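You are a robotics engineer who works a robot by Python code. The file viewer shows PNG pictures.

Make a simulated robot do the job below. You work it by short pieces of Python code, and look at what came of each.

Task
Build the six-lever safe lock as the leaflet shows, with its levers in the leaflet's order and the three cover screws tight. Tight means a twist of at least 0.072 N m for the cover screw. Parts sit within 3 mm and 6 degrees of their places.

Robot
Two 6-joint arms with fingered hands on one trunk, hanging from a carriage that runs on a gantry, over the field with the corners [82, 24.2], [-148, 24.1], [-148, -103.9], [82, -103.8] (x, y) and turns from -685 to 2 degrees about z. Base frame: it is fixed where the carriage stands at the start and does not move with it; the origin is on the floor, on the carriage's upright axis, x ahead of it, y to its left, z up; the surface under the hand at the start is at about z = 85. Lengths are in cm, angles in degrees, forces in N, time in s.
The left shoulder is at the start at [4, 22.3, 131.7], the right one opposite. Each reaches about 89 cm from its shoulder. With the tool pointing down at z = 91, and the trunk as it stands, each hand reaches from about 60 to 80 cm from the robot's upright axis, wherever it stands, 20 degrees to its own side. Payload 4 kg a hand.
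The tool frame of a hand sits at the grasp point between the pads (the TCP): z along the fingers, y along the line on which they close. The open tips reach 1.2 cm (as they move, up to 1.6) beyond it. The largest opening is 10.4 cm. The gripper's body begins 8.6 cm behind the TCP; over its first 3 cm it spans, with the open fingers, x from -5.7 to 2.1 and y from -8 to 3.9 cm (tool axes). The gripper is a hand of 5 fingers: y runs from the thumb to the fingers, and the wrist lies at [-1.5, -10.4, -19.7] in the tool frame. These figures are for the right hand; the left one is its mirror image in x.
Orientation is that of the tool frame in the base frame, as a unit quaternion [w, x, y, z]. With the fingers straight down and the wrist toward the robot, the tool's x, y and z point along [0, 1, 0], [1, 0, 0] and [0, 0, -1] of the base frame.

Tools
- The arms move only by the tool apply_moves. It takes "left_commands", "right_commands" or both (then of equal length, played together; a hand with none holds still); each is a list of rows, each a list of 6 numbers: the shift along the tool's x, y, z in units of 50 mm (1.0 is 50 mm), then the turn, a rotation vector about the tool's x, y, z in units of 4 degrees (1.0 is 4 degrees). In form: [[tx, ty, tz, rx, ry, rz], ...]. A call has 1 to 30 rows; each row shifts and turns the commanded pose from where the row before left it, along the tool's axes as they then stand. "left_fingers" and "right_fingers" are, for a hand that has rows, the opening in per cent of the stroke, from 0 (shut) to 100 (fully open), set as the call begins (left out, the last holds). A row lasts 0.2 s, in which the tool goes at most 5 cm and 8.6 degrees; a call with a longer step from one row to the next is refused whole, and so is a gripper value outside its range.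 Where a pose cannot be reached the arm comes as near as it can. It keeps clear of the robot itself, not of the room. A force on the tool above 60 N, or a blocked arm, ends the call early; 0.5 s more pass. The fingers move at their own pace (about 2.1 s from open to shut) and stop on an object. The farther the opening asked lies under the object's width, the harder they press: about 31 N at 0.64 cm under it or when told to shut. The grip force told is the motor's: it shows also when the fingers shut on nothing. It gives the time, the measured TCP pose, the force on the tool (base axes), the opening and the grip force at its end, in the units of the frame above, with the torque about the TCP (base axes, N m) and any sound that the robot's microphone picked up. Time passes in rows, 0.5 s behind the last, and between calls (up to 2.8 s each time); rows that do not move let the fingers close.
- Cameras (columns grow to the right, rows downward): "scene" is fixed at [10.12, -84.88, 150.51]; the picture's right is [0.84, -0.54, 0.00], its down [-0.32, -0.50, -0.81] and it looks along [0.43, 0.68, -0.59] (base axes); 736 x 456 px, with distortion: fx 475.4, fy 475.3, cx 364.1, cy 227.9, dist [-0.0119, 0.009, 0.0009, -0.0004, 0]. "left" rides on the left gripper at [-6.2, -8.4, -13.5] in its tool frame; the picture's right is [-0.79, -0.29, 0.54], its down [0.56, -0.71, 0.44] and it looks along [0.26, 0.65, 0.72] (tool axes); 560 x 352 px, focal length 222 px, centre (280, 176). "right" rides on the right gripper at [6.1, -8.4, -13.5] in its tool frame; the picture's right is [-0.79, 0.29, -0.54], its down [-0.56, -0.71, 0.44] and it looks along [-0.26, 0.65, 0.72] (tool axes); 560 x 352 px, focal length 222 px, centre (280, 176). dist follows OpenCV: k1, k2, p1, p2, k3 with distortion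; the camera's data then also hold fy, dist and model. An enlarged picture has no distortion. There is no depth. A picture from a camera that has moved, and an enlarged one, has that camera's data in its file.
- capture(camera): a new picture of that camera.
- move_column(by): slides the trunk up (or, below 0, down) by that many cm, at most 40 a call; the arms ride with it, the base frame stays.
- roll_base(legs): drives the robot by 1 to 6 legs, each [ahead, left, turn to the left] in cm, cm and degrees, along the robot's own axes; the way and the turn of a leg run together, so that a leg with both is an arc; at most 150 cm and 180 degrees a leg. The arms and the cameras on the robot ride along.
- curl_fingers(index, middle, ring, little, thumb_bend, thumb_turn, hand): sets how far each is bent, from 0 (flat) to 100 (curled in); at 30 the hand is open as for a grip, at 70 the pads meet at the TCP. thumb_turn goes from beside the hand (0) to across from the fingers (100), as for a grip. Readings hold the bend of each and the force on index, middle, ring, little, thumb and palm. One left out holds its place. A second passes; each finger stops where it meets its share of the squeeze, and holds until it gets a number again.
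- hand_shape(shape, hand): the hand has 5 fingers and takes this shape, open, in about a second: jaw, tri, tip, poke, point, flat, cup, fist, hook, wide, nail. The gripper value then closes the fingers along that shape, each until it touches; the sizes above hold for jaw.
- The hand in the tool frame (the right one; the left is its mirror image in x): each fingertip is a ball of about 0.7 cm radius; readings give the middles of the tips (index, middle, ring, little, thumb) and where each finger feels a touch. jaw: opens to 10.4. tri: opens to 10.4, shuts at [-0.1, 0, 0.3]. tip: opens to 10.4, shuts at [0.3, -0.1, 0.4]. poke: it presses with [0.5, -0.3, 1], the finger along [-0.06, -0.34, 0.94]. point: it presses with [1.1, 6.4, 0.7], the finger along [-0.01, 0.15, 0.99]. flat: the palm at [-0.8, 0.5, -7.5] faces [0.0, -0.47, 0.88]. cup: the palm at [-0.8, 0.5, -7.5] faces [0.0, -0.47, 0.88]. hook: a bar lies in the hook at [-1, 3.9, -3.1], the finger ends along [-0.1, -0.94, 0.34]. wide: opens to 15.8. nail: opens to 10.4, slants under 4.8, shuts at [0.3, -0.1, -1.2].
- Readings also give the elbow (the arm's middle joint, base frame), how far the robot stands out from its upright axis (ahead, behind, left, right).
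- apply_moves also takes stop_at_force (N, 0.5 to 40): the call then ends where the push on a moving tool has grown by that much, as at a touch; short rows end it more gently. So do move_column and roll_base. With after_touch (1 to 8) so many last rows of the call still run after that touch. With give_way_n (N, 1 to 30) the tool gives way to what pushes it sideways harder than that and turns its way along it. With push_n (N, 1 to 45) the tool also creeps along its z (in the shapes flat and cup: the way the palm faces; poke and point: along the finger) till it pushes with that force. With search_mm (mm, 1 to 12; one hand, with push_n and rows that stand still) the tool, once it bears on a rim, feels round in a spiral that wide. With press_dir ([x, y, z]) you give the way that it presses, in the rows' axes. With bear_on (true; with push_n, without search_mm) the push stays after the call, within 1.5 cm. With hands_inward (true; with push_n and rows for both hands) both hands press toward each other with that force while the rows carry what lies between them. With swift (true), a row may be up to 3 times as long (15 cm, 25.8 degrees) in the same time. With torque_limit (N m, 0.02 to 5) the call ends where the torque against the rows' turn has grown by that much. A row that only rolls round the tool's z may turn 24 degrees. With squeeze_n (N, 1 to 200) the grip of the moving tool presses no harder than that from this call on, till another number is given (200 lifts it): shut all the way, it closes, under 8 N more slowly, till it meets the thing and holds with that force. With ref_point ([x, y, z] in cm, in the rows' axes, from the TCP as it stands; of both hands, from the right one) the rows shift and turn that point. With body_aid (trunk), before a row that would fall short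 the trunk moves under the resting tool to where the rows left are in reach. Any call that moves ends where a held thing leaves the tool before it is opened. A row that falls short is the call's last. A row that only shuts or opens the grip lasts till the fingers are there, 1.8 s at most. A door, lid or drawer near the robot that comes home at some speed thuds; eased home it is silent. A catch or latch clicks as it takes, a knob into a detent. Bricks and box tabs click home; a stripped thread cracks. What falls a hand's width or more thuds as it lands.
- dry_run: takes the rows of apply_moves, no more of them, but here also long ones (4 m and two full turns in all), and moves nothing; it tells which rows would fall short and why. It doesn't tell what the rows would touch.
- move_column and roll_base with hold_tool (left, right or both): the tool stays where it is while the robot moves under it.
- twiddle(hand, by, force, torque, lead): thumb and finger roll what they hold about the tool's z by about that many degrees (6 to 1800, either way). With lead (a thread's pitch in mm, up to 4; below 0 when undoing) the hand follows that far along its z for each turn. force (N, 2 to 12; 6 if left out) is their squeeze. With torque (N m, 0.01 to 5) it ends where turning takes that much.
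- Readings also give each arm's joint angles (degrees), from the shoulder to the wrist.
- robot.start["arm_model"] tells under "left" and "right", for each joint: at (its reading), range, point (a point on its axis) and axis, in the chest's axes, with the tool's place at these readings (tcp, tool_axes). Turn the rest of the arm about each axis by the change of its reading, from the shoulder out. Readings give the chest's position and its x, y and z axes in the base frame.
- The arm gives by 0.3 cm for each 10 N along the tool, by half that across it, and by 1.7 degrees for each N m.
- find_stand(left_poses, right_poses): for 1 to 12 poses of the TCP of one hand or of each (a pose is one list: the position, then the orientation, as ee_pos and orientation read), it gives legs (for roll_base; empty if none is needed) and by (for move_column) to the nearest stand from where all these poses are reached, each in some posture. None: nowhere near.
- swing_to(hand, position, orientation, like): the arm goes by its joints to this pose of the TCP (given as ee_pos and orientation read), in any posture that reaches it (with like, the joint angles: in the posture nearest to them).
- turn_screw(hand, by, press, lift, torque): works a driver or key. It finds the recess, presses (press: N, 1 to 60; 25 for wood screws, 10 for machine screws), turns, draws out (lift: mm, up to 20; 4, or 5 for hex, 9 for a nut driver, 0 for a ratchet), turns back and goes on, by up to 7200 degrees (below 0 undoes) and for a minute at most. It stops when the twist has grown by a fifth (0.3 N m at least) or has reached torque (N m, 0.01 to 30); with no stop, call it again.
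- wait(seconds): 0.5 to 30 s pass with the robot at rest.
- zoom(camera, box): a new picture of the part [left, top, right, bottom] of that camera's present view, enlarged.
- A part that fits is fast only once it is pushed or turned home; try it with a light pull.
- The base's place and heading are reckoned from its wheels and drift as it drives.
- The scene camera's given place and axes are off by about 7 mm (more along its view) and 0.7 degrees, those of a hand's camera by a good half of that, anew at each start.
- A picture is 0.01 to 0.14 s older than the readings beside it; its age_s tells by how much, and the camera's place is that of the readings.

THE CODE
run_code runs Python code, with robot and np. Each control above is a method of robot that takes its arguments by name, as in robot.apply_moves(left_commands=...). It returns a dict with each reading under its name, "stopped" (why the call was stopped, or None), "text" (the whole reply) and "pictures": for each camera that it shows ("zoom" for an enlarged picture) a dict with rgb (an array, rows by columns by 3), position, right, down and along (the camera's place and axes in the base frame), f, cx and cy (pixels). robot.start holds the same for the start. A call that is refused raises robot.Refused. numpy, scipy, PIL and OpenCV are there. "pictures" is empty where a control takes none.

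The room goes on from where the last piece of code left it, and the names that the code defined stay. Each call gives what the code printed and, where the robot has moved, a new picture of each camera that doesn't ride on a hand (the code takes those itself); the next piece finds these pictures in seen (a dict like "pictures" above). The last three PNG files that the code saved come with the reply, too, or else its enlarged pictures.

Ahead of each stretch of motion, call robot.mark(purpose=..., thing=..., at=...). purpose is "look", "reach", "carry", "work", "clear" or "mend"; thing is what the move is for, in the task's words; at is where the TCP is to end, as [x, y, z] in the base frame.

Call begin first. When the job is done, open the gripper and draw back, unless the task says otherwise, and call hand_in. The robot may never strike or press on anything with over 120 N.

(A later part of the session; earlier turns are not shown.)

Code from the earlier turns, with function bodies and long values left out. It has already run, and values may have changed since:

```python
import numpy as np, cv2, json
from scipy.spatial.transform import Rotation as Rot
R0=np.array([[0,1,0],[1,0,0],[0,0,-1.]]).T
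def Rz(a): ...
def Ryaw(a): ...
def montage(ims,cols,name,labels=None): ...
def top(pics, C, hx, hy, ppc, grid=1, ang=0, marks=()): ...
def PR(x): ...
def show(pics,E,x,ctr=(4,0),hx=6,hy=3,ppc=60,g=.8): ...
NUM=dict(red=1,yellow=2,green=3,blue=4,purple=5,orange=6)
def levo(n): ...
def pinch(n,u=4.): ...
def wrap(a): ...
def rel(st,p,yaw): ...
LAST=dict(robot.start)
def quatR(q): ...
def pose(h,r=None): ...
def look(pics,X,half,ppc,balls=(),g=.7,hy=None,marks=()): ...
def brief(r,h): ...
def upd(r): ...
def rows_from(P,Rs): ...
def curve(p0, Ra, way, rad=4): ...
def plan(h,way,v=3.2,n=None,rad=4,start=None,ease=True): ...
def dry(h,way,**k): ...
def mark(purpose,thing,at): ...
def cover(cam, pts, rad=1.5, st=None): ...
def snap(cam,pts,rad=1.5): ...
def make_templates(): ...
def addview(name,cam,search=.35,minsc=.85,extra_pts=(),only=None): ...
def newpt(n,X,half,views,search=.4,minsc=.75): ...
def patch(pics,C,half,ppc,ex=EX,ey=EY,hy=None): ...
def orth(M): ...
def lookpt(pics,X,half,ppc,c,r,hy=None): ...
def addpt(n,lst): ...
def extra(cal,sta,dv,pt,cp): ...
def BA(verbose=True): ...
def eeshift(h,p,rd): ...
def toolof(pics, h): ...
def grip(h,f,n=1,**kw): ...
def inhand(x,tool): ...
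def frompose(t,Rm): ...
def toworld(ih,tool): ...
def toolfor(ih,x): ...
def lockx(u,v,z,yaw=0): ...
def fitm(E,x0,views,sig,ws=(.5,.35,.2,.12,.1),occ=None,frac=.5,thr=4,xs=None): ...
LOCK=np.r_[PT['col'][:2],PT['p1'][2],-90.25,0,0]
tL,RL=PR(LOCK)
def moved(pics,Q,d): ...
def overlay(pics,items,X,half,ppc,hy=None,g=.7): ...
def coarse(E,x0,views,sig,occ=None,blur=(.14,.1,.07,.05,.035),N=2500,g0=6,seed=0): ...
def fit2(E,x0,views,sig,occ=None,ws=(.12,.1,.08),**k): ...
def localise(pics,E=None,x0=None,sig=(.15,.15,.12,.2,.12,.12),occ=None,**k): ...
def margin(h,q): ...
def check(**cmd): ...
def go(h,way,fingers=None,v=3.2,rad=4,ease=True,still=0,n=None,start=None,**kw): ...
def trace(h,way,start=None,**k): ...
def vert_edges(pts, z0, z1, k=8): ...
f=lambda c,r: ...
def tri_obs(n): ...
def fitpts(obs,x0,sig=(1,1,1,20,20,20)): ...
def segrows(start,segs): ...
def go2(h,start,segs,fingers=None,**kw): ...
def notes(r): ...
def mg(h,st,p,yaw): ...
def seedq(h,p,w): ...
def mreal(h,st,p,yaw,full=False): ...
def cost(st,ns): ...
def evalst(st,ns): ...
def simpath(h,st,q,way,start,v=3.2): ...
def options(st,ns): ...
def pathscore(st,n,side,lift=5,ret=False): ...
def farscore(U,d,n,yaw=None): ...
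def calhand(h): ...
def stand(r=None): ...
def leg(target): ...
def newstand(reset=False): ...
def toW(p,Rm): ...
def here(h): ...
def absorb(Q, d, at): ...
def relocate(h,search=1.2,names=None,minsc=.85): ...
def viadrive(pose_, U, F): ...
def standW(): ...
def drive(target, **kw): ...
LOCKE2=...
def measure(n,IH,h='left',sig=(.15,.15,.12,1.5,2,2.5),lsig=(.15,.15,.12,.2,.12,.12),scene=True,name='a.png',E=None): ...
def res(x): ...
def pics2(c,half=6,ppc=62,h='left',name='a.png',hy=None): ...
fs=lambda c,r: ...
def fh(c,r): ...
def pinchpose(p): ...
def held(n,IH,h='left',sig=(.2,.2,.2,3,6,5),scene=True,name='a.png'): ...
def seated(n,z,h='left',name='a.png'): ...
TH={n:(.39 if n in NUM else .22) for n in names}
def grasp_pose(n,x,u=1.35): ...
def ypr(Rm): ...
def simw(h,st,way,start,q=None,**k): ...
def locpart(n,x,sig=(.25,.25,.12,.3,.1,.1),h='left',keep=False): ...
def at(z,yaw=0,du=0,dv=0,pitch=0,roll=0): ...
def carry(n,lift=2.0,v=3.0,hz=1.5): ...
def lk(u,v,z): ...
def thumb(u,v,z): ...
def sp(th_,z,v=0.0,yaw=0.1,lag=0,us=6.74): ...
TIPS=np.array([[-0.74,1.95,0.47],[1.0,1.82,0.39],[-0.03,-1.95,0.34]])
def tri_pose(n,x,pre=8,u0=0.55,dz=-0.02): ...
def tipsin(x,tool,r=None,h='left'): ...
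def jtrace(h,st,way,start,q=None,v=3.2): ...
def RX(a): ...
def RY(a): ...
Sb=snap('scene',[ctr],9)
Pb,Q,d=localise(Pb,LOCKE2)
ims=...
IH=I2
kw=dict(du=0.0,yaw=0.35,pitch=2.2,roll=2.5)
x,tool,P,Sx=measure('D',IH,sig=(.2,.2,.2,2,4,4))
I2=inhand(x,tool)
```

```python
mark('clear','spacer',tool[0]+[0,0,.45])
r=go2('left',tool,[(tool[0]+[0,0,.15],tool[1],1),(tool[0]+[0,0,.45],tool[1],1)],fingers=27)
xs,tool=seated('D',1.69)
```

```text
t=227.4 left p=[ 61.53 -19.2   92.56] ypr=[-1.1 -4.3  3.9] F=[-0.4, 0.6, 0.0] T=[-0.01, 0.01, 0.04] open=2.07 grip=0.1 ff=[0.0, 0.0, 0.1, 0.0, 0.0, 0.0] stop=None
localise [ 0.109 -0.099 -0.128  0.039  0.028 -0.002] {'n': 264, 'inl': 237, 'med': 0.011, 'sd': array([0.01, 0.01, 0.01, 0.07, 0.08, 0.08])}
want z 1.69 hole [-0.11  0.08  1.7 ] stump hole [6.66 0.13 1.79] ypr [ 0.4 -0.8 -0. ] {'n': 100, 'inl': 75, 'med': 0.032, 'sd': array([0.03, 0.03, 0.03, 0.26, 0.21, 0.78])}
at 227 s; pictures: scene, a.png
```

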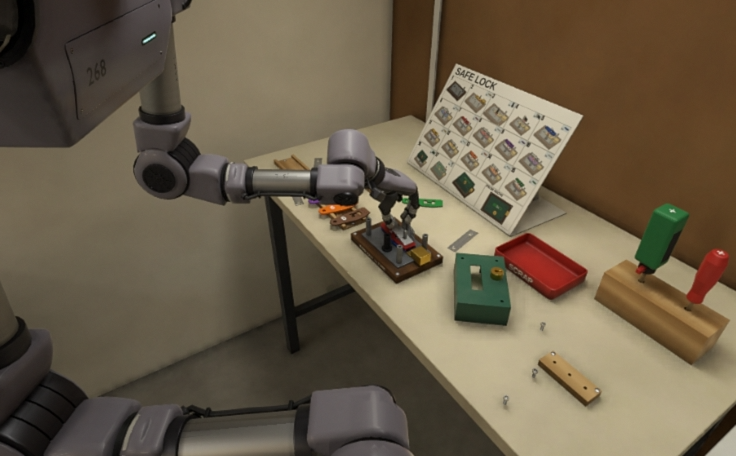

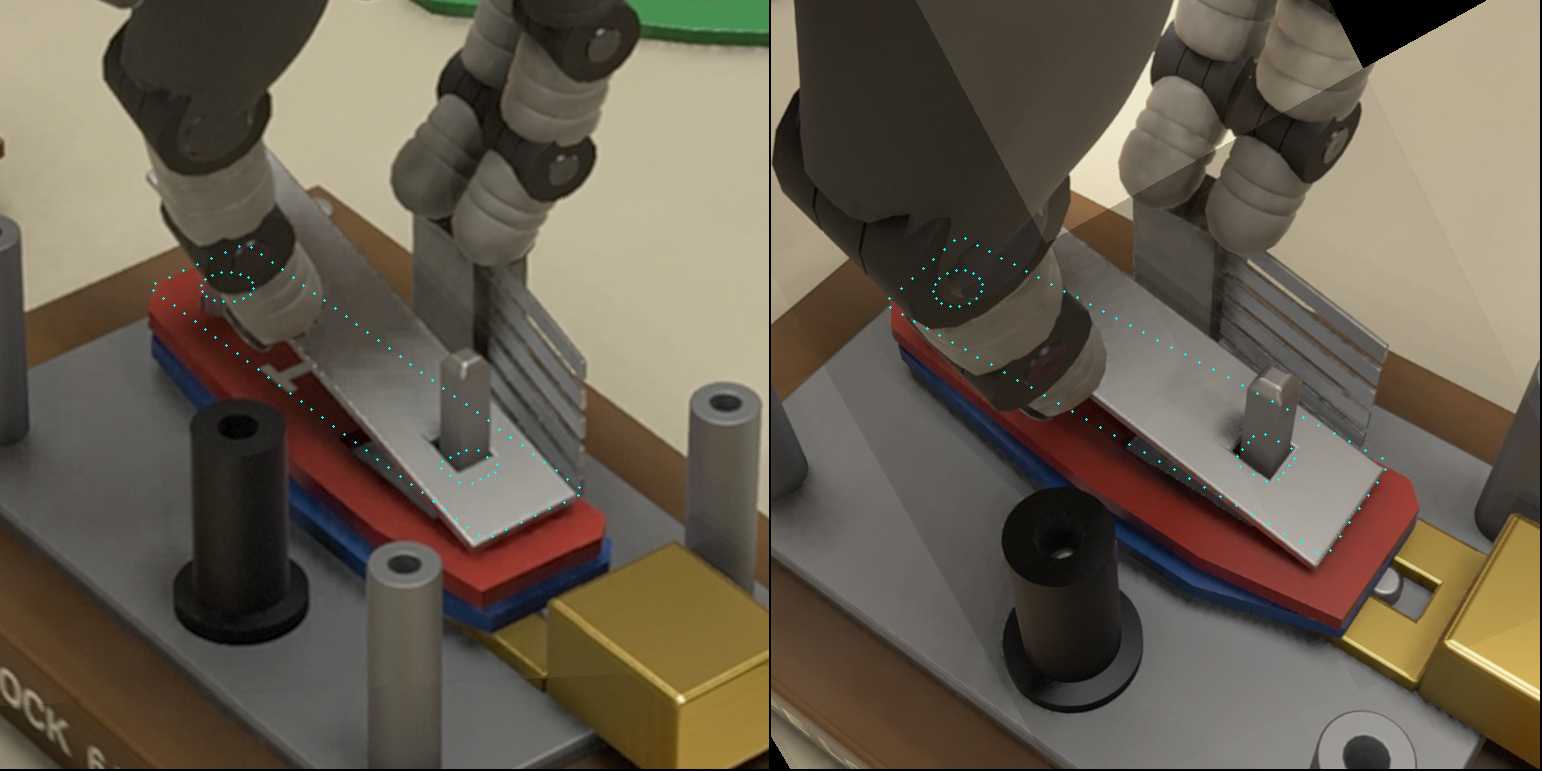

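```python
x0=lockx(0.28,0.0,4.2);x0[4]=17
x,tool,P,Sx=measure('D',inhand(x0,tool),sig=(.3,.3,.3,3,4,4))
xD=x.copy();pg,Rg=tri_pose('D',xD,pre=10,u0=0.52,dz=-0.05);t,Rm=PR(xD)
print([((pg+Rg@a-t)@Rm).round(2) for a in TIPS*[1,.88,1]],[((pg+Rg@a-tL)@RL).round(2) for a in TIPS*[1,1.2,1]])
pre=pg-1.2*Rg[:,2]+[0,0.35,0]
segs=[(tool[0]+[0,1.0,.6],tool[1],1),(pre+[0,0,.2],Rg,4),(pre,Rg,1)]
print(simw('left',standW(),[s[:2] for s in segs]+[(pg,Rg)],tool),((pre-tL)@RL).round(2))
```

```text
localise [ 0.109 -0.099 -0.128  0.04   0.029 -0.002] {'n': 264, 'inl': 241, 'med': 0.011, 'sd': array([0.01, 0.01, 0.01, 0.07, 0.08, 0.08])}
hole [0.13 0.02 3.96] stump hole [ 6.67 -0.03  2.22] ypr [-0.4 14.9  3.1] {'n': 138, 'inl': 129, 'med': 0.01, 'sd': array([0.03, 0.02, 0.04, 0.28, 0.35, 0.69])}
[array([ 1.37,  1.75, -0.36]), array([-0.33,  1.63,  0.01]), array([ 0.68, -1.69, -0.17])] [array([1.41, 2.4 , 3.39]), array([-0.14,  2.23,  4.19]), array([ 0.69, -2.28,  3.49])]
(array([-10.,  -5.,  93., -50., -64.,  39.]), np.float64(4.9), 61, 6) [ 1.03 -0.06  5.05]
at 227 s; pictures: a.png
```

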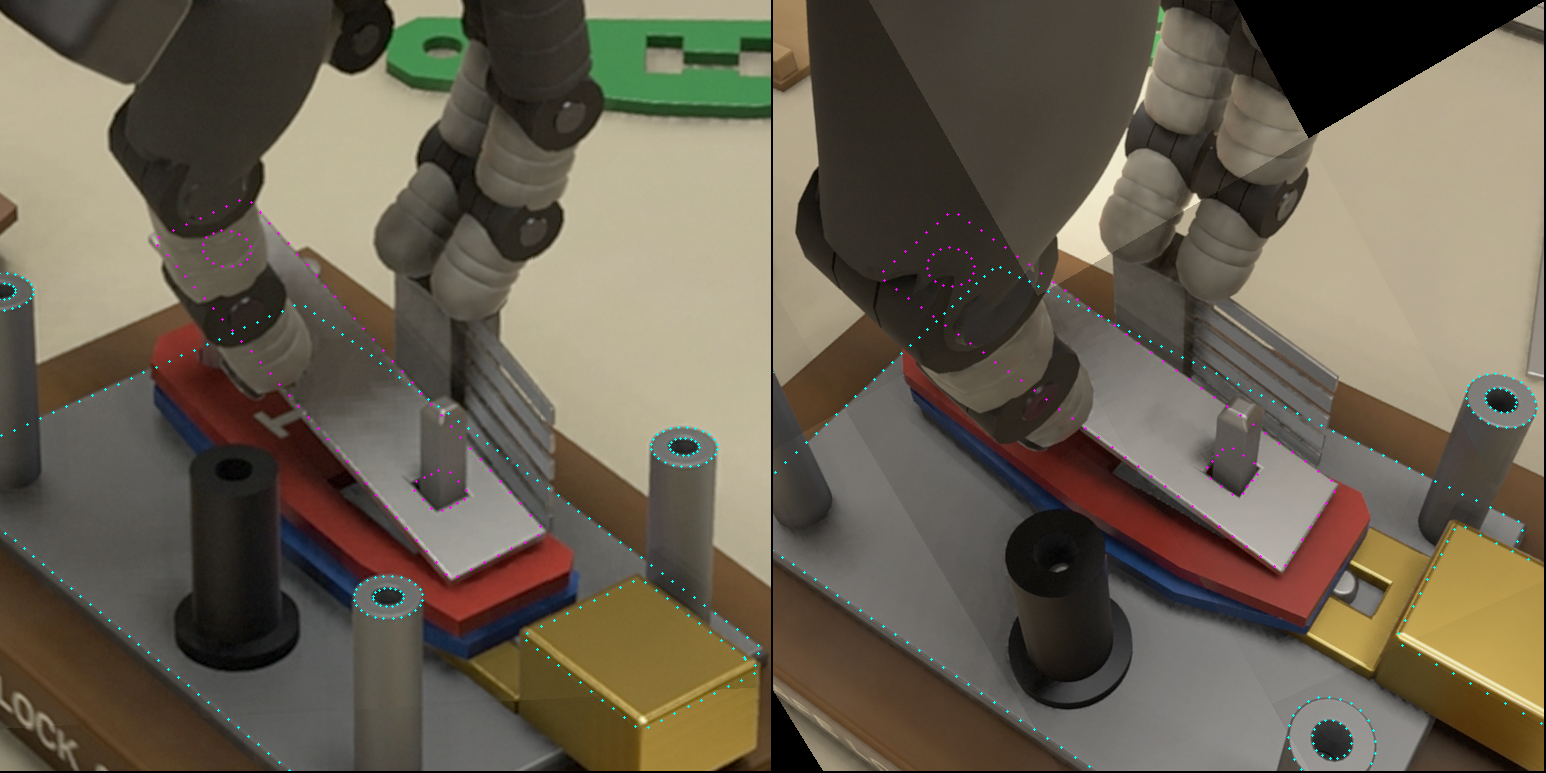

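```python
mt=np.array(LAST['left_fingertips'][1]);print(mt,((tool[0]+tool[1]@mt-tL)@RL).round(2))
mt=np.array([1.0,2.05,0.36]);Rt=Ryaw(-1)
def mid(u,v,z):return (lk(u,v,z)-Rt@mt,Rt)
mark('mend','spacer',mid(1.45,0.05,3.4)[0])
r=go2('left',tool,[mid(2.2,1.0,5.2)+(1,),mid(1.45,0.05,4.9)+(2,)])
tool=here('left');P=snap('left',[lk(u,v,z) for u in(0,4,8,12) for v in(-4,2) for z in(0,4)],2.5);P,Q,d=localise(P,LOCKE2);tool=toolof(P,'left')
print('middle',((tool[0]+tool[1]@np.array(r['left_fingertips'][1])-tL)@RL).round(2))
r=go2('left',tool,[mid(1.45,0.05,3.4)+(5,)],stop_at_force=7)
xs,tool=seated('D',1.69)
```

```text
[1.   1.82 0.53] [3.18 1.92 4.92]
t=228.6 left p=[ 59.51 -17.48  92.75] ypr=[-1.2  0.2  0.2] F=[-0.4, -0.3, 0.2] T=[-0.01, 0.01, -0.04] open=2.75 grip=0.0 ff=[0.0, 0.0, 0.0, 0.0, 0.0, 0.1] stop=None
localise [ 0.05  -0.053 -0.18  -0.011  0.053  0.005] {'n': 238, 'inl': 206, 'med': 0.013, 'sd': array([0.01, 0.01, 0.02, 0.08, 0.09, 0.09])}
middle [1.42 0.06 4.94]
t=230.0 left p=[ 59.57 -17.45  92.25] ypr=[-1.1 -0.3  0.3] F=[-0.7, -0.6, 3.7] T=[0.06, -0.06, 0.01] open=2.77 grip=0.0 ff=[0.0, 4.2, 0.0, 0.1, 0.1, 0.1] stop=stopped in row 4 (left hand): the force on the tool changed by as much as was asked; the commanded pose now lies on the row's line, as far along as the tool got
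stopped in row 4 (left hand): the force on the tool changed by as much as was asked; the commanded pose now lies on the row's line, as far along as the tool got
localise [ 0.06   0.048 -0.117  0.089  0.036 -0.026] {'n': 241, 'inl': 201, 'med': 0.018, 'sd': array([0.01, 0.01, 0.02, 0.08, 0.09, 0.09])}
want z 1.69 hole [-0.17  0.06  1.36] stump hole [6.6  0.18 1.62] ypr [ 1.  -2.2  0.1] {'n': 120, 'inl': 84, 'med': 0.027, 'sd': array([0.02, 0.02, 0.03, 0.22, 0.19, 0.7 ])}
at 231 s; pictures: scene, a.png
```

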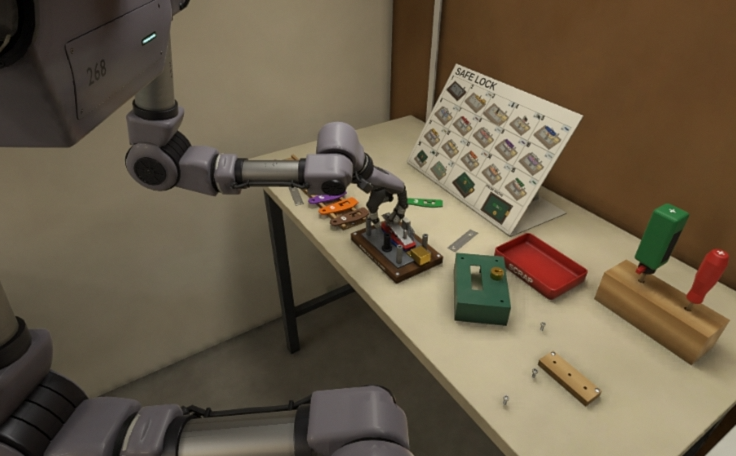

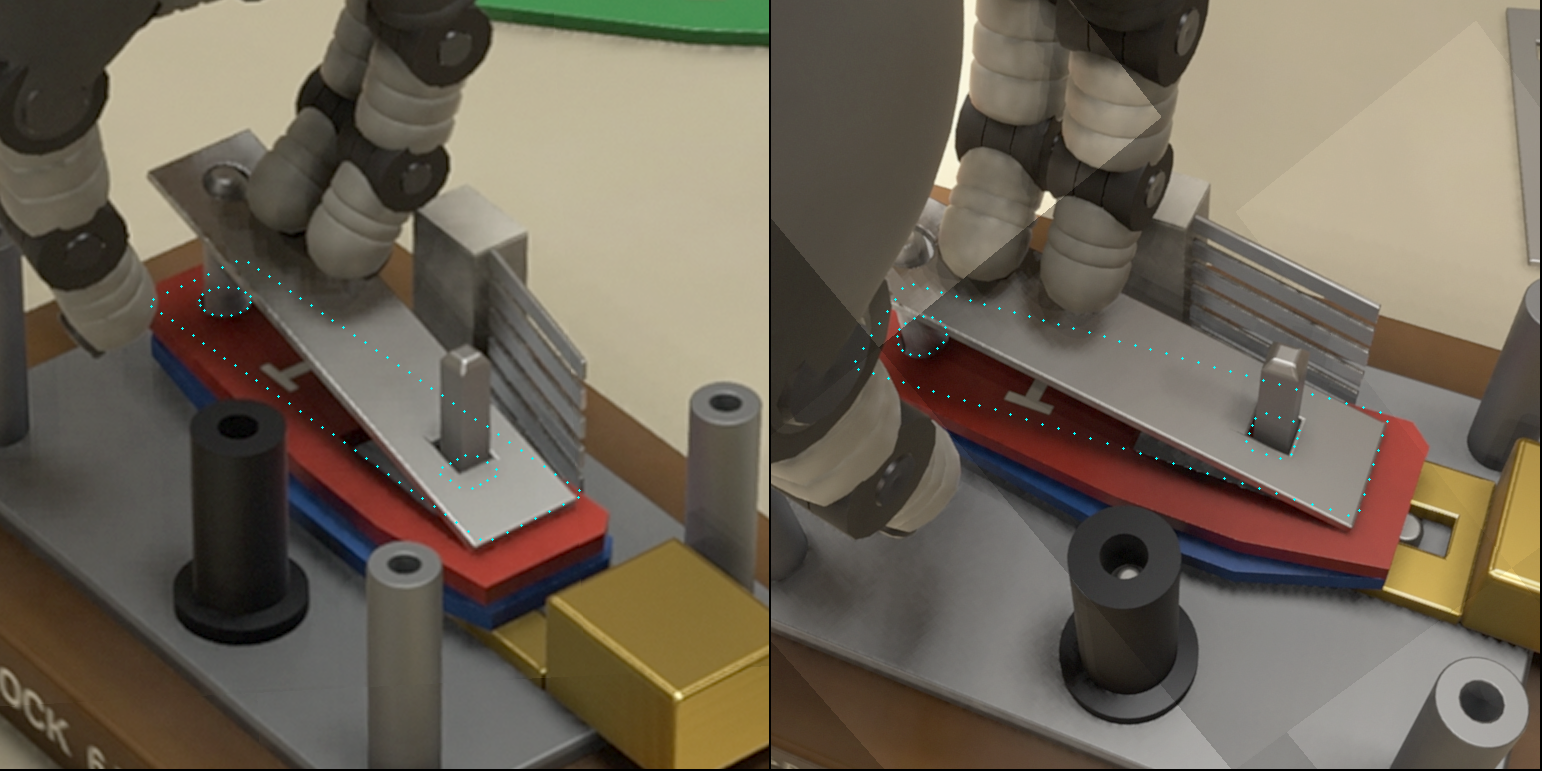

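```python
x,tool,P,Sx=measure('D',inhand(xD,tool),sig=(.15,.15,.15,2,2,3))
xD=x.copy();xD[5]=0;pg,Rg=tri_pose('D',xD,pre=10,u0=0.55,dz=-0.05);t,Rm=PR(xD)
pre=pg+[0,0.1,1.35]
mark('mend','spacer',pg)
segs=[(tool[0]+[0,0,.7],tool[1],1),(pre+[0,0,.25],Rg,4),(pre,Rg,1)]
r=go2('left',tool,segs,fingers=30)
x,tool,P,Sx=measure('D',inhand(xD,here('left')),sig=(.15,.15,.15,2,2,3));tipsin(x,tool)
```

```text
localise [ 0.06   0.052 -0.109  0.089  0.025 -0.007] {'n': 243, 'inl': 208, 'med': 0.017, 'sd': array([0.01, 0.01, 0.02, 0.08, 0.09, 0.09])}
hole [ 0.14 -0.04  4.08] stump hole [6.64 0.   2.16] ypr [ 0.4 16.4  0.9] {'n': 169, 'inl': 155, 'med': 0.008, 'sd': array([0.02, 0.02, 0.03, 0.22, 0.27, 0.53])}
t=232.9 left p=[ 61.34 -15.68  92.69] ypr=[-0.2 -0.5 26.5] F=[0.2, -0.5, 0.3] T=[0.01, 0.01, -0.02] open=3.08 grip=0.1 ff=[0.1, 0.0, 0.0, 0.0, 0.0, 0.1] stop=None
localise [-0.007  0.095 -0.032  0.085  0.049  0.024] {'n': 255, 'inl': 221, 'med': 0.012, 'sd': array([0.01, 0.01, 0.01, 0.07, 0.07, 0.08])}
hole [ 0.21 -0.05  4.14] stump hole [ 6.69 -0.02  2.17] ypr [ 0.2 16.9  1.1] {'n': 181, 'inl': 159, 'med': 0.011, 'sd': array([0.03, 0.03, 0.03, 0.23, 0.28, 0.57])}
tips in part [[0.82, 2.29, 0.69], [-0.97, 2.27, 0.96], [0.11, -2.34, 0.99]]
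at 233 s; pictures: scene, a.png
```

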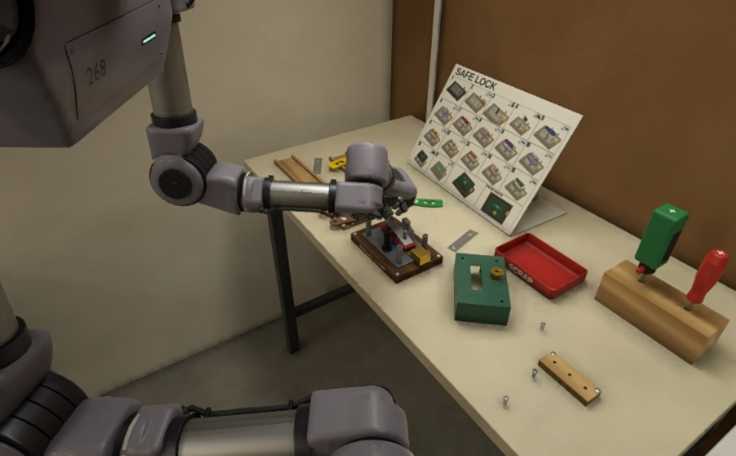

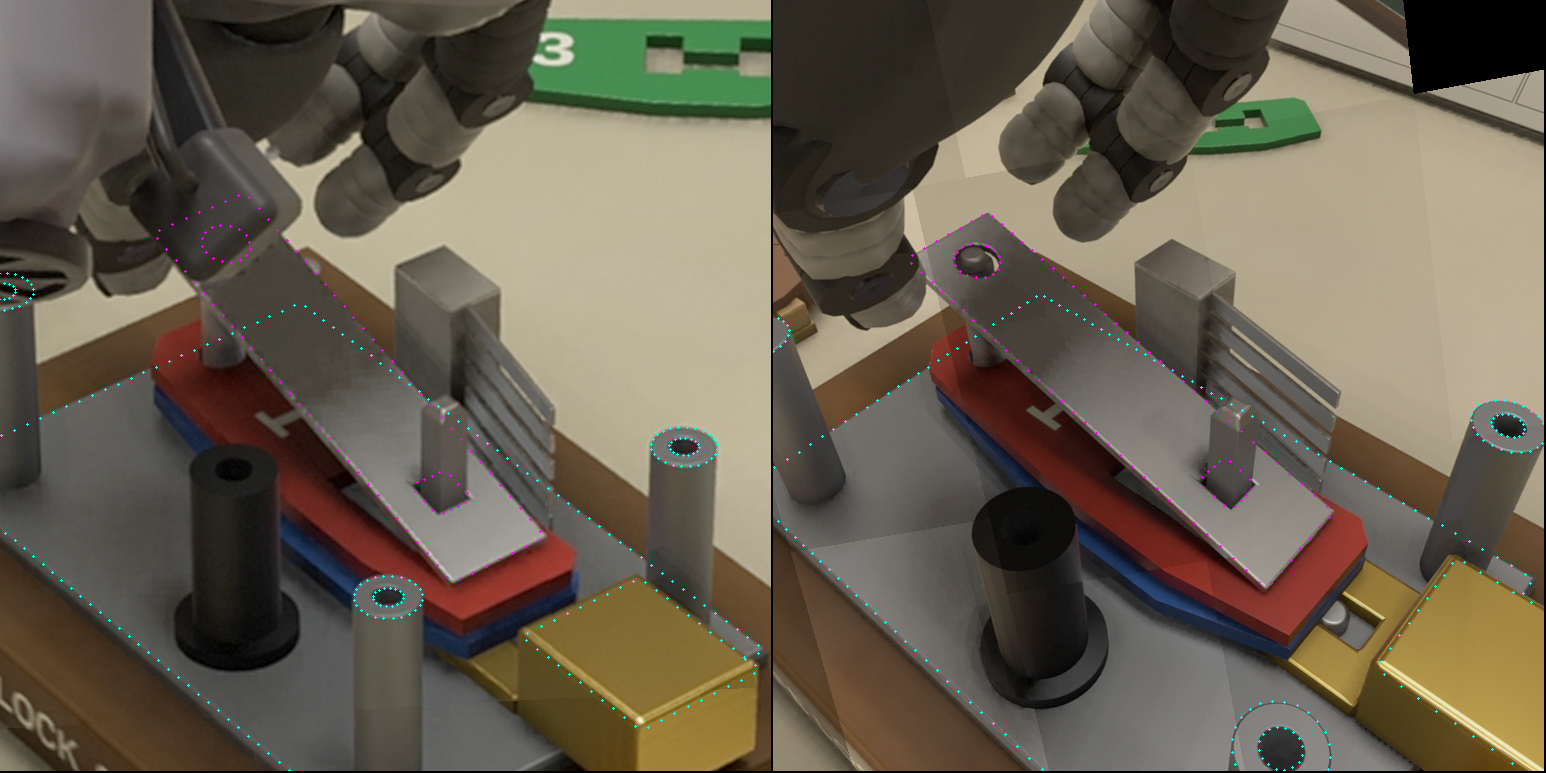

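```python
xD=x.copy();xD[5]=0;pg,Rg=tri_pose('D',xD,pre=10.5,u0=0.5,dz=-0.02)
r=go2('left',tool,[(pg,Rg,3)],stop_at_force=2.5)
r=grip('left',0,squeeze_n=8)
x,tool,P,Sx=measure('D',inhand(xD,here('left')),sig=(.15,.15,.15,2,3,4));tipsin(x,tool)
```

```text
t=233.9 left p=[ 61.32 -16.1   91.47] ypr=[-0.7 -1.  27.3] F=[-1.0, 0.8, -0.1] T=[0.01, 0.01, -0.03] open=3.08 grip=0.0 ff=[0.5, 0.0, 0.0, 0.0, 0.0, 0.0] stop=None
t=235.0 left p=[ 61.31 -16.08  91.45] ypr=[-0.7 -1.  27.3] F=[0.4, 0.1, -0.4] T=[-0.01, 0.01, 0.0] open=1.77 grip=8.2 ff=[3.2, 3.1, 0.0, 0.0, 6.1, 0.0] stop=None
tips [[-0.69, 1.37, 0.35], [1.04, 1.49, 0.33], [2.59, -0.77, -5.8], [4.15, -1.04, -6.4], [0.04, -1.65, 0.31]]
localise [ 0.11   0.08  -0.104  0.036  0.048  0.04 ] {'n': 251, 'inl': 223, 'med': 0.012, 'sd': array([0.01, 0.01, 0.01, 0.07, 0.07, 0.08])}
hole [ 0.21 -0.1   4.23] stump hole [6.77 0.08 2.57] ypr [ 1.5 14.2  6.6] {'n': 173, 'inl': 151, 'med': 0.011, 'sd': array([0.03, 0.03, 0.03, 0.25, 0.28, 0.64])}
tips in part [[1.43, 1.35, -0.58], [-0.25, 1.55, -0.19], [0.64, -1.62, -0.11]]
at 235 s; pictures: scene, a.png
```

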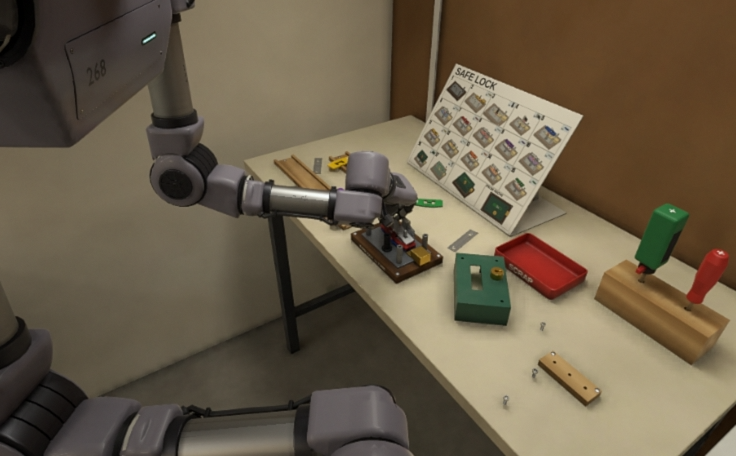

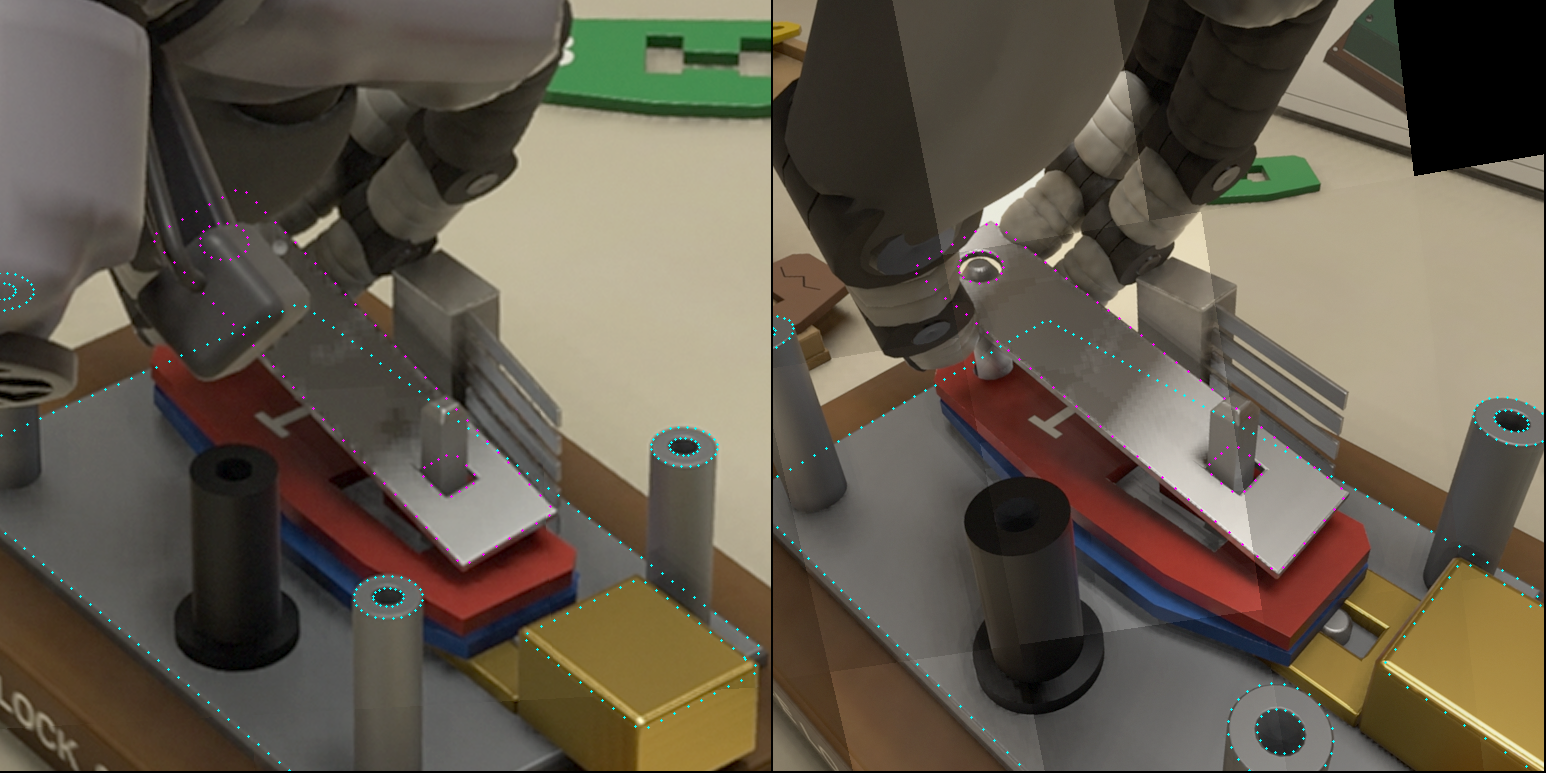

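```python
IH=inhand(x,tool)
def sp(th_,z,v=0.0,yaw=0.3,lag=0,us=6.77,roll=0):
    a=np.radians(th_+lag);xt=lockx(us+.11*np.sin(a)-6.77*np.cos(a),v,z,yaw);xt[4]=th_;xt[5]=roll;return toolfor(IH,xt)
segs=[sp(9,4.3,-.03,.6,1,roll=5)+(2,),sp(4,4.05,0,.3,1,roll=3)+(2,),sp(0.5,3.5,0,.3,1,roll=2)+(2,)]
r=go2('left',tool,segs,stop_at_force=4)
x,tool,P,Sx=measure('D',IH,sig=(.2,.2,.3,2,6,6))
I2=inhand(x,tool);print(I2[0],Rot.from_matrix(R0@I2[1]).as_euler('ZYX',degrees=True).round(1),IH[0],Rot.from_matrix(R0@IH[1]).as_euler('ZYX',degrees=True).round(1));tipsin(x,tool)
```

```text
t=236.8 left p=[ 61.57 -15.85  90.94] ypr=[-1.6  3.5 13.7] F=[1.1, -0.1, 0.7] T=[-0.01, 0.0, 0.04] open=0.9 grip=8.1 ff=[2.8, 2.6, 0.0, 0.1, 4.4, 0.1] stop=None
localise [-0.028  0.017  0.037  0.029  0.002  0.068] {'n': 255, 'inl': 232, 'med': 0.009, 'sd': array([0.01, 0.01, 0.01, 0.07, 0.08, 0.09])}
hole [ 0.1  -0.07  3.48] stump hole [ 6.84 -0.11  4.1 ] ypr [-0.4 -5.3 -2.9] {'n': 104, 'inl': 61, 'med': 0.034, 'sd': array([0.03, 0.03, 0.03, 0.29, 0.19, 0.75])}
[ 0.637 -0.116  0.277] [-89.2 -18.8   0.5] [ 0.766 -0.066  0.214] [-88.4 -13.    4.8]
tips in part [[1.16, 0.7, -0.35], [-0.33, 0.92, 0.14], [0.69, -0.66, -0.0]]
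at 237 s; pictures: scene, a.png
```

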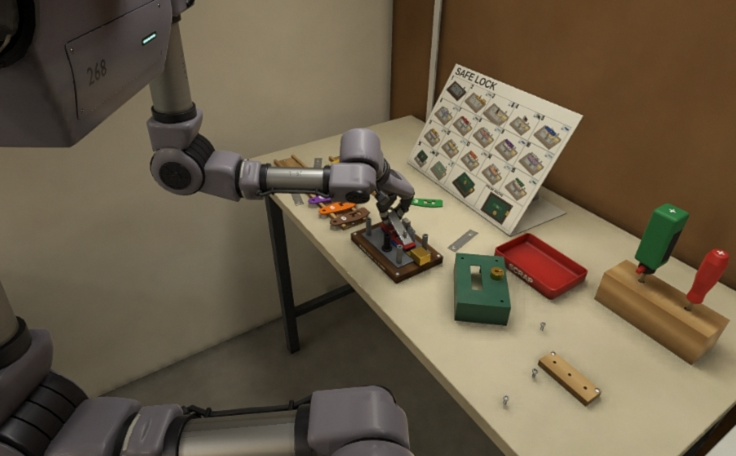

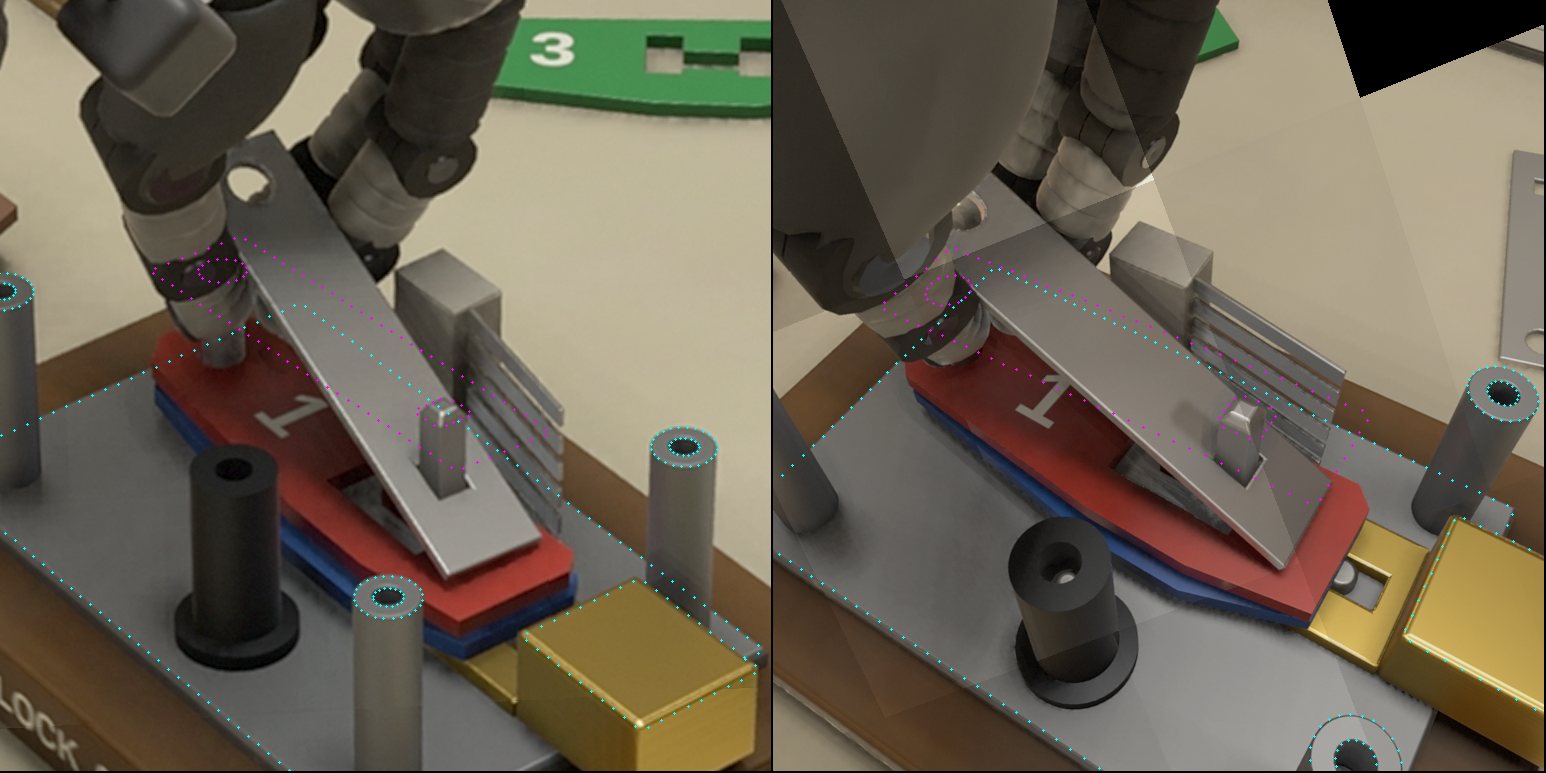

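```python
x0=lockx(0.8,0.1,5.4);x0[4]=27
x,tool,P,Sx=measure('D',inhand(x0,tool),sig=(.4,.4,.4,4,5,6),name='b.png')
r=grip('left',30)
x0=lockx(0.3,0.05,4.25);x0[4]=18
x,tool,P,Sx=measure('D',inhand(x0,here('left')),sig=(.4,.5,.3,5,4,5));tipsin(x,tool)
```

```text
localise [-0.028  0.017  0.035  0.023 -0.004  0.054] {'n': 256, 'inl': 234, 'med': 0.009, 'sd': array([0.01, 0.01, 0.01, 0.07, 0.08, 0.09])}
hole [0.78 0.17 5.74] stump hole [6.76 0.   2.56] ypr [-1.6 28.  -5.3] {'n': 177, 'inl': 160, 'med': 0.01, 'sd': array([0.03, 0.03, 0.05, 0.34, 0.47, 0.49])}
t=238.5 left p=[ 61.55 -15.82  90.91] ypr=[-1.9  3.7 13.6] F=[-0.1, 0.6, 0.0] T=[0.01, 0.01, 0.0] open=3.18 grip=0.0 ff=[0.1, 0.0, 0.0, 0.1, 0.0, 0.0] stop=None
tips [[-0.78, 2.21, 0.38], [1.09, 2.17, 0.4], [2.61, -0.76, -5.59], [4.2, -1.01, -6.19], [-0.01, -2.41, 0.29]]
localise [-0.026  0.009  0.032  0.017 -0.015  0.062] {'n': 254, 'inl': 232, 'med': 0.01, 'sd': array([0.01, 0.01, 0.01, 0.07, 0.09, 0.09])}
hole [0.35 0.12 4.27] stump hole [ 6.78 -0.07  2.16] ypr [-1.7 18.2  1.2] {'n': 202, 'inl': 182, 'med': 0.008, 'sd': array([0.02, 0.02, 0.03, 0.2 , 0.27, 0.56])}
tips in part [[1.45, 2.07, -1.04], [-0.42, 2.04, -1.21], [0.61, -2.52, -0.64]]
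at 239 s; pictures: scene, b.png, a.png
```

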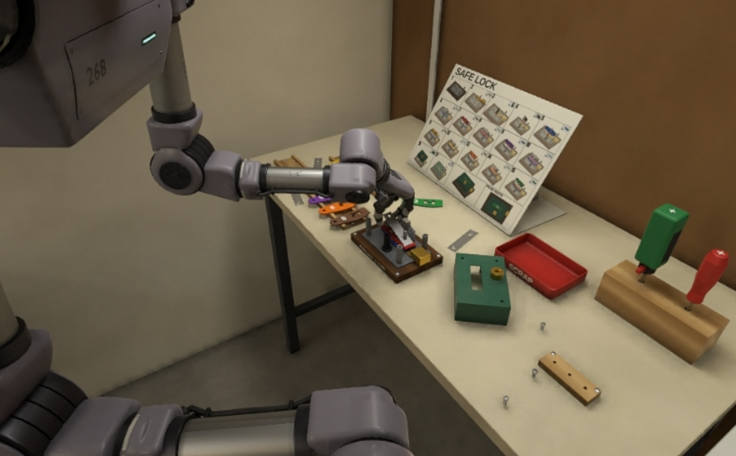

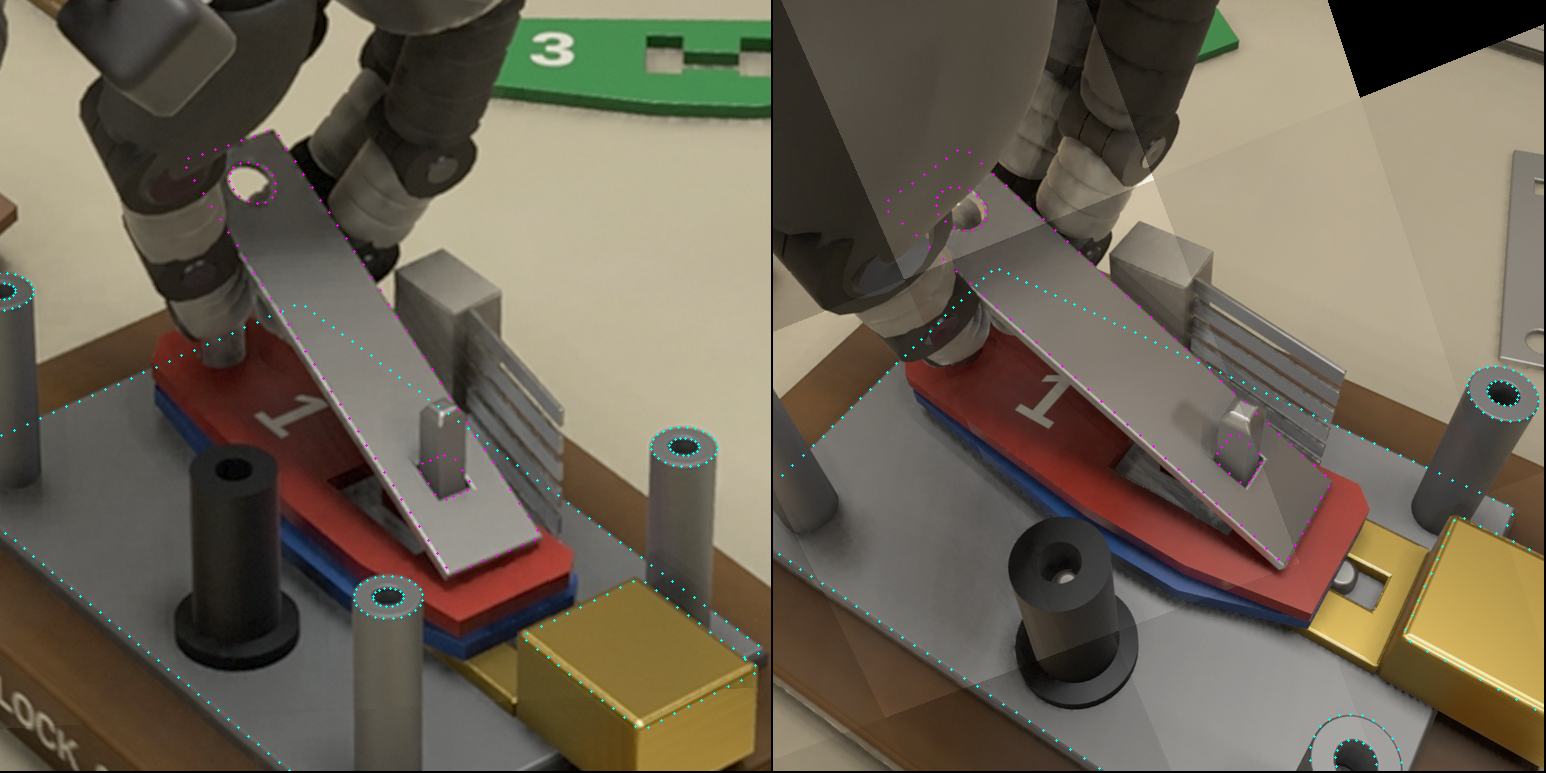

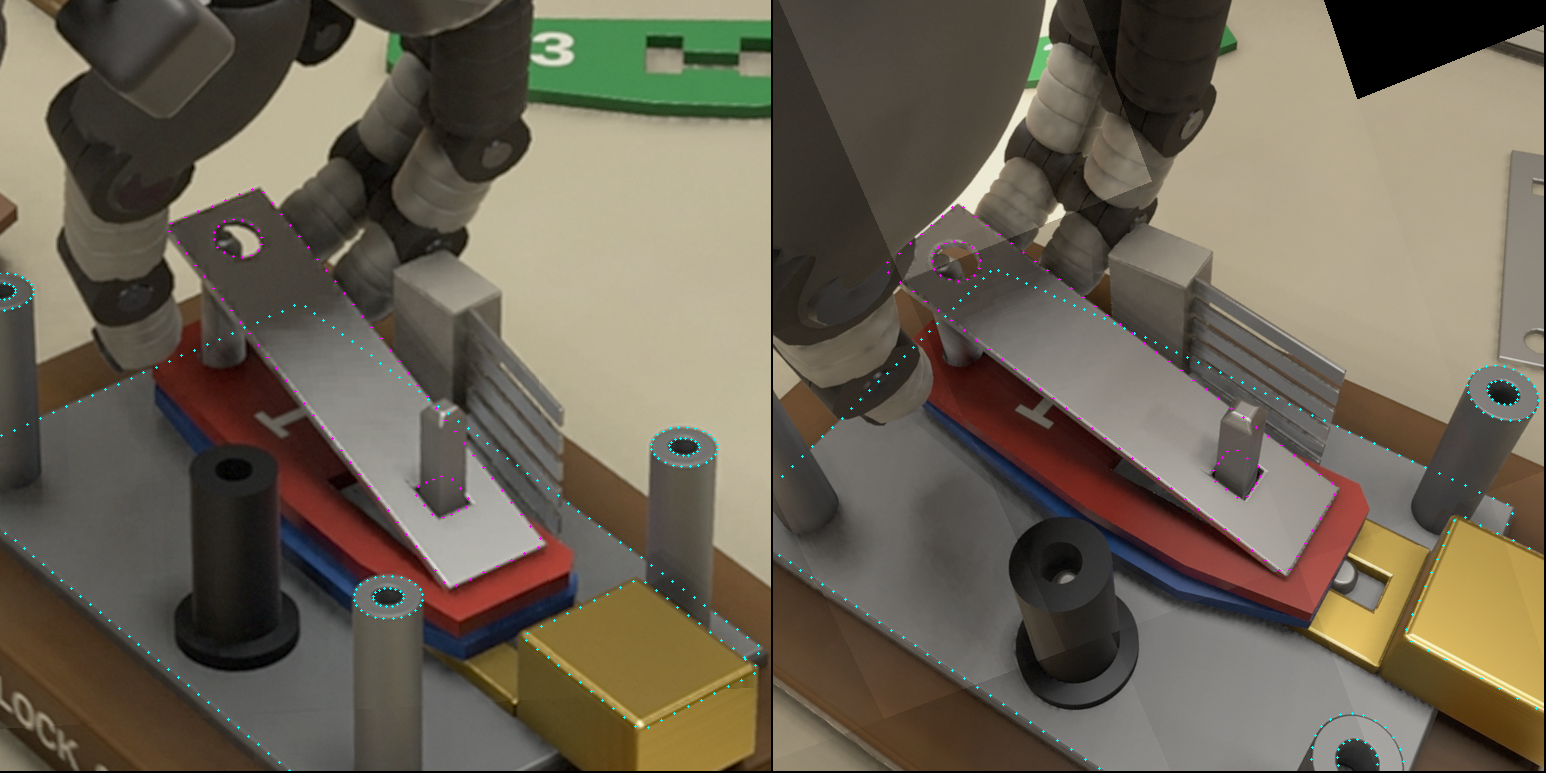

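```python
TIPS=np.array([[-0.72,1.62,0.40],[1.01,1.56,0.36],[0,-1.72,0.32]])
def tri_pose(n,x,pre=8,u0=0.55,dz=0.0):
    t,Rm=PR(x)
    if n in NUM:
        b=1.7+.1*NUM[n];vt=1.17+(u0+.6)*.35/9.3;vb=-1.17-(u0+.6)/5.17*(b-1.17);ang=1.5
    else:vt,vb,ang=1.07,-1.07,-1.0
    Rg=Rm@Rz(ang)@Rot.from_euler('YX',[pre,1.0],degrees=True).as_matrix()@Rz(90)@R0
    return t+Rm@[u0,(vt+vb)/2,-TH[n]/2+dz]-Rg@[0.07,-0.06,0.35],Rg
def tipsfix(x,tool):
    t,Rm=PR(x);a=np.array([(tool[0]+tool[1]@a-t)@Rm for a in TIPS]);print('closed tips in part',a.round(2).tolist());return a
xD=x.copy();xD[5]=0;pg,Rg=tri_pose('D',xD,pre=8,u0=0.45,dz=0.0);tipsfix(xD,(pg,Rg))
r=go2('left',tool,[(pg+[0,0.15,0],Rg,3),(pg,Rg,1)],stop_at_force=2.5)
x,tool,P,Sx=measure('D',inhand(xD,here('left')),sig=(.1,.1,.1,1.5,1.5,1));tipsin(x,tool);a=tipsfix(x,tool)
```

```text
closed tips in part [[1.26, 1.67, -0.24], [-0.45, 1.64, 0.04], [0.49, -1.66, -0.12]]
t=239.6 left p=[ 61.66 -15.98  91.71] ypr=[-3.2 -0.9 26.4] F=[-0.5, 0.4, 0.5] T=[-0.01, 0.05, 0.0] open=3.19 grip=0.0 ff=[0.2, 0.1, 0.0, 0.1, 0.1, 0.0] stop=None
localise [ 0.025  0.008 -0.038 -0.052  0.082 -0.001] {'n': 254, 'inl': 226, 'med': 0.01, 'sd': array([0.01, 0.01, 0.01, 0.07, 0.07, 0.08])}
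hole [0.37 0.13 4.27] stump hole [ 6.81 -0.08  2.18] ypr [-1.9 18.   0.2] {'n': 183, 'inl': 169, 'med': 0.014, 'sd': array([0.02, 0.03, 0.03, 0.23, 0.28, 0.49])}
tips in part [[1.34, 2.22, -0.27], [-0.51, 2.2, -0.02], [0.53, -2.39, -0.15]]
closed tips in part [[1.27, 1.63, -0.29], [-0.44, 1.59, -0.0], [0.52, -1.7, -0.16]]
at 240 s; pictures: scene, a.png
```

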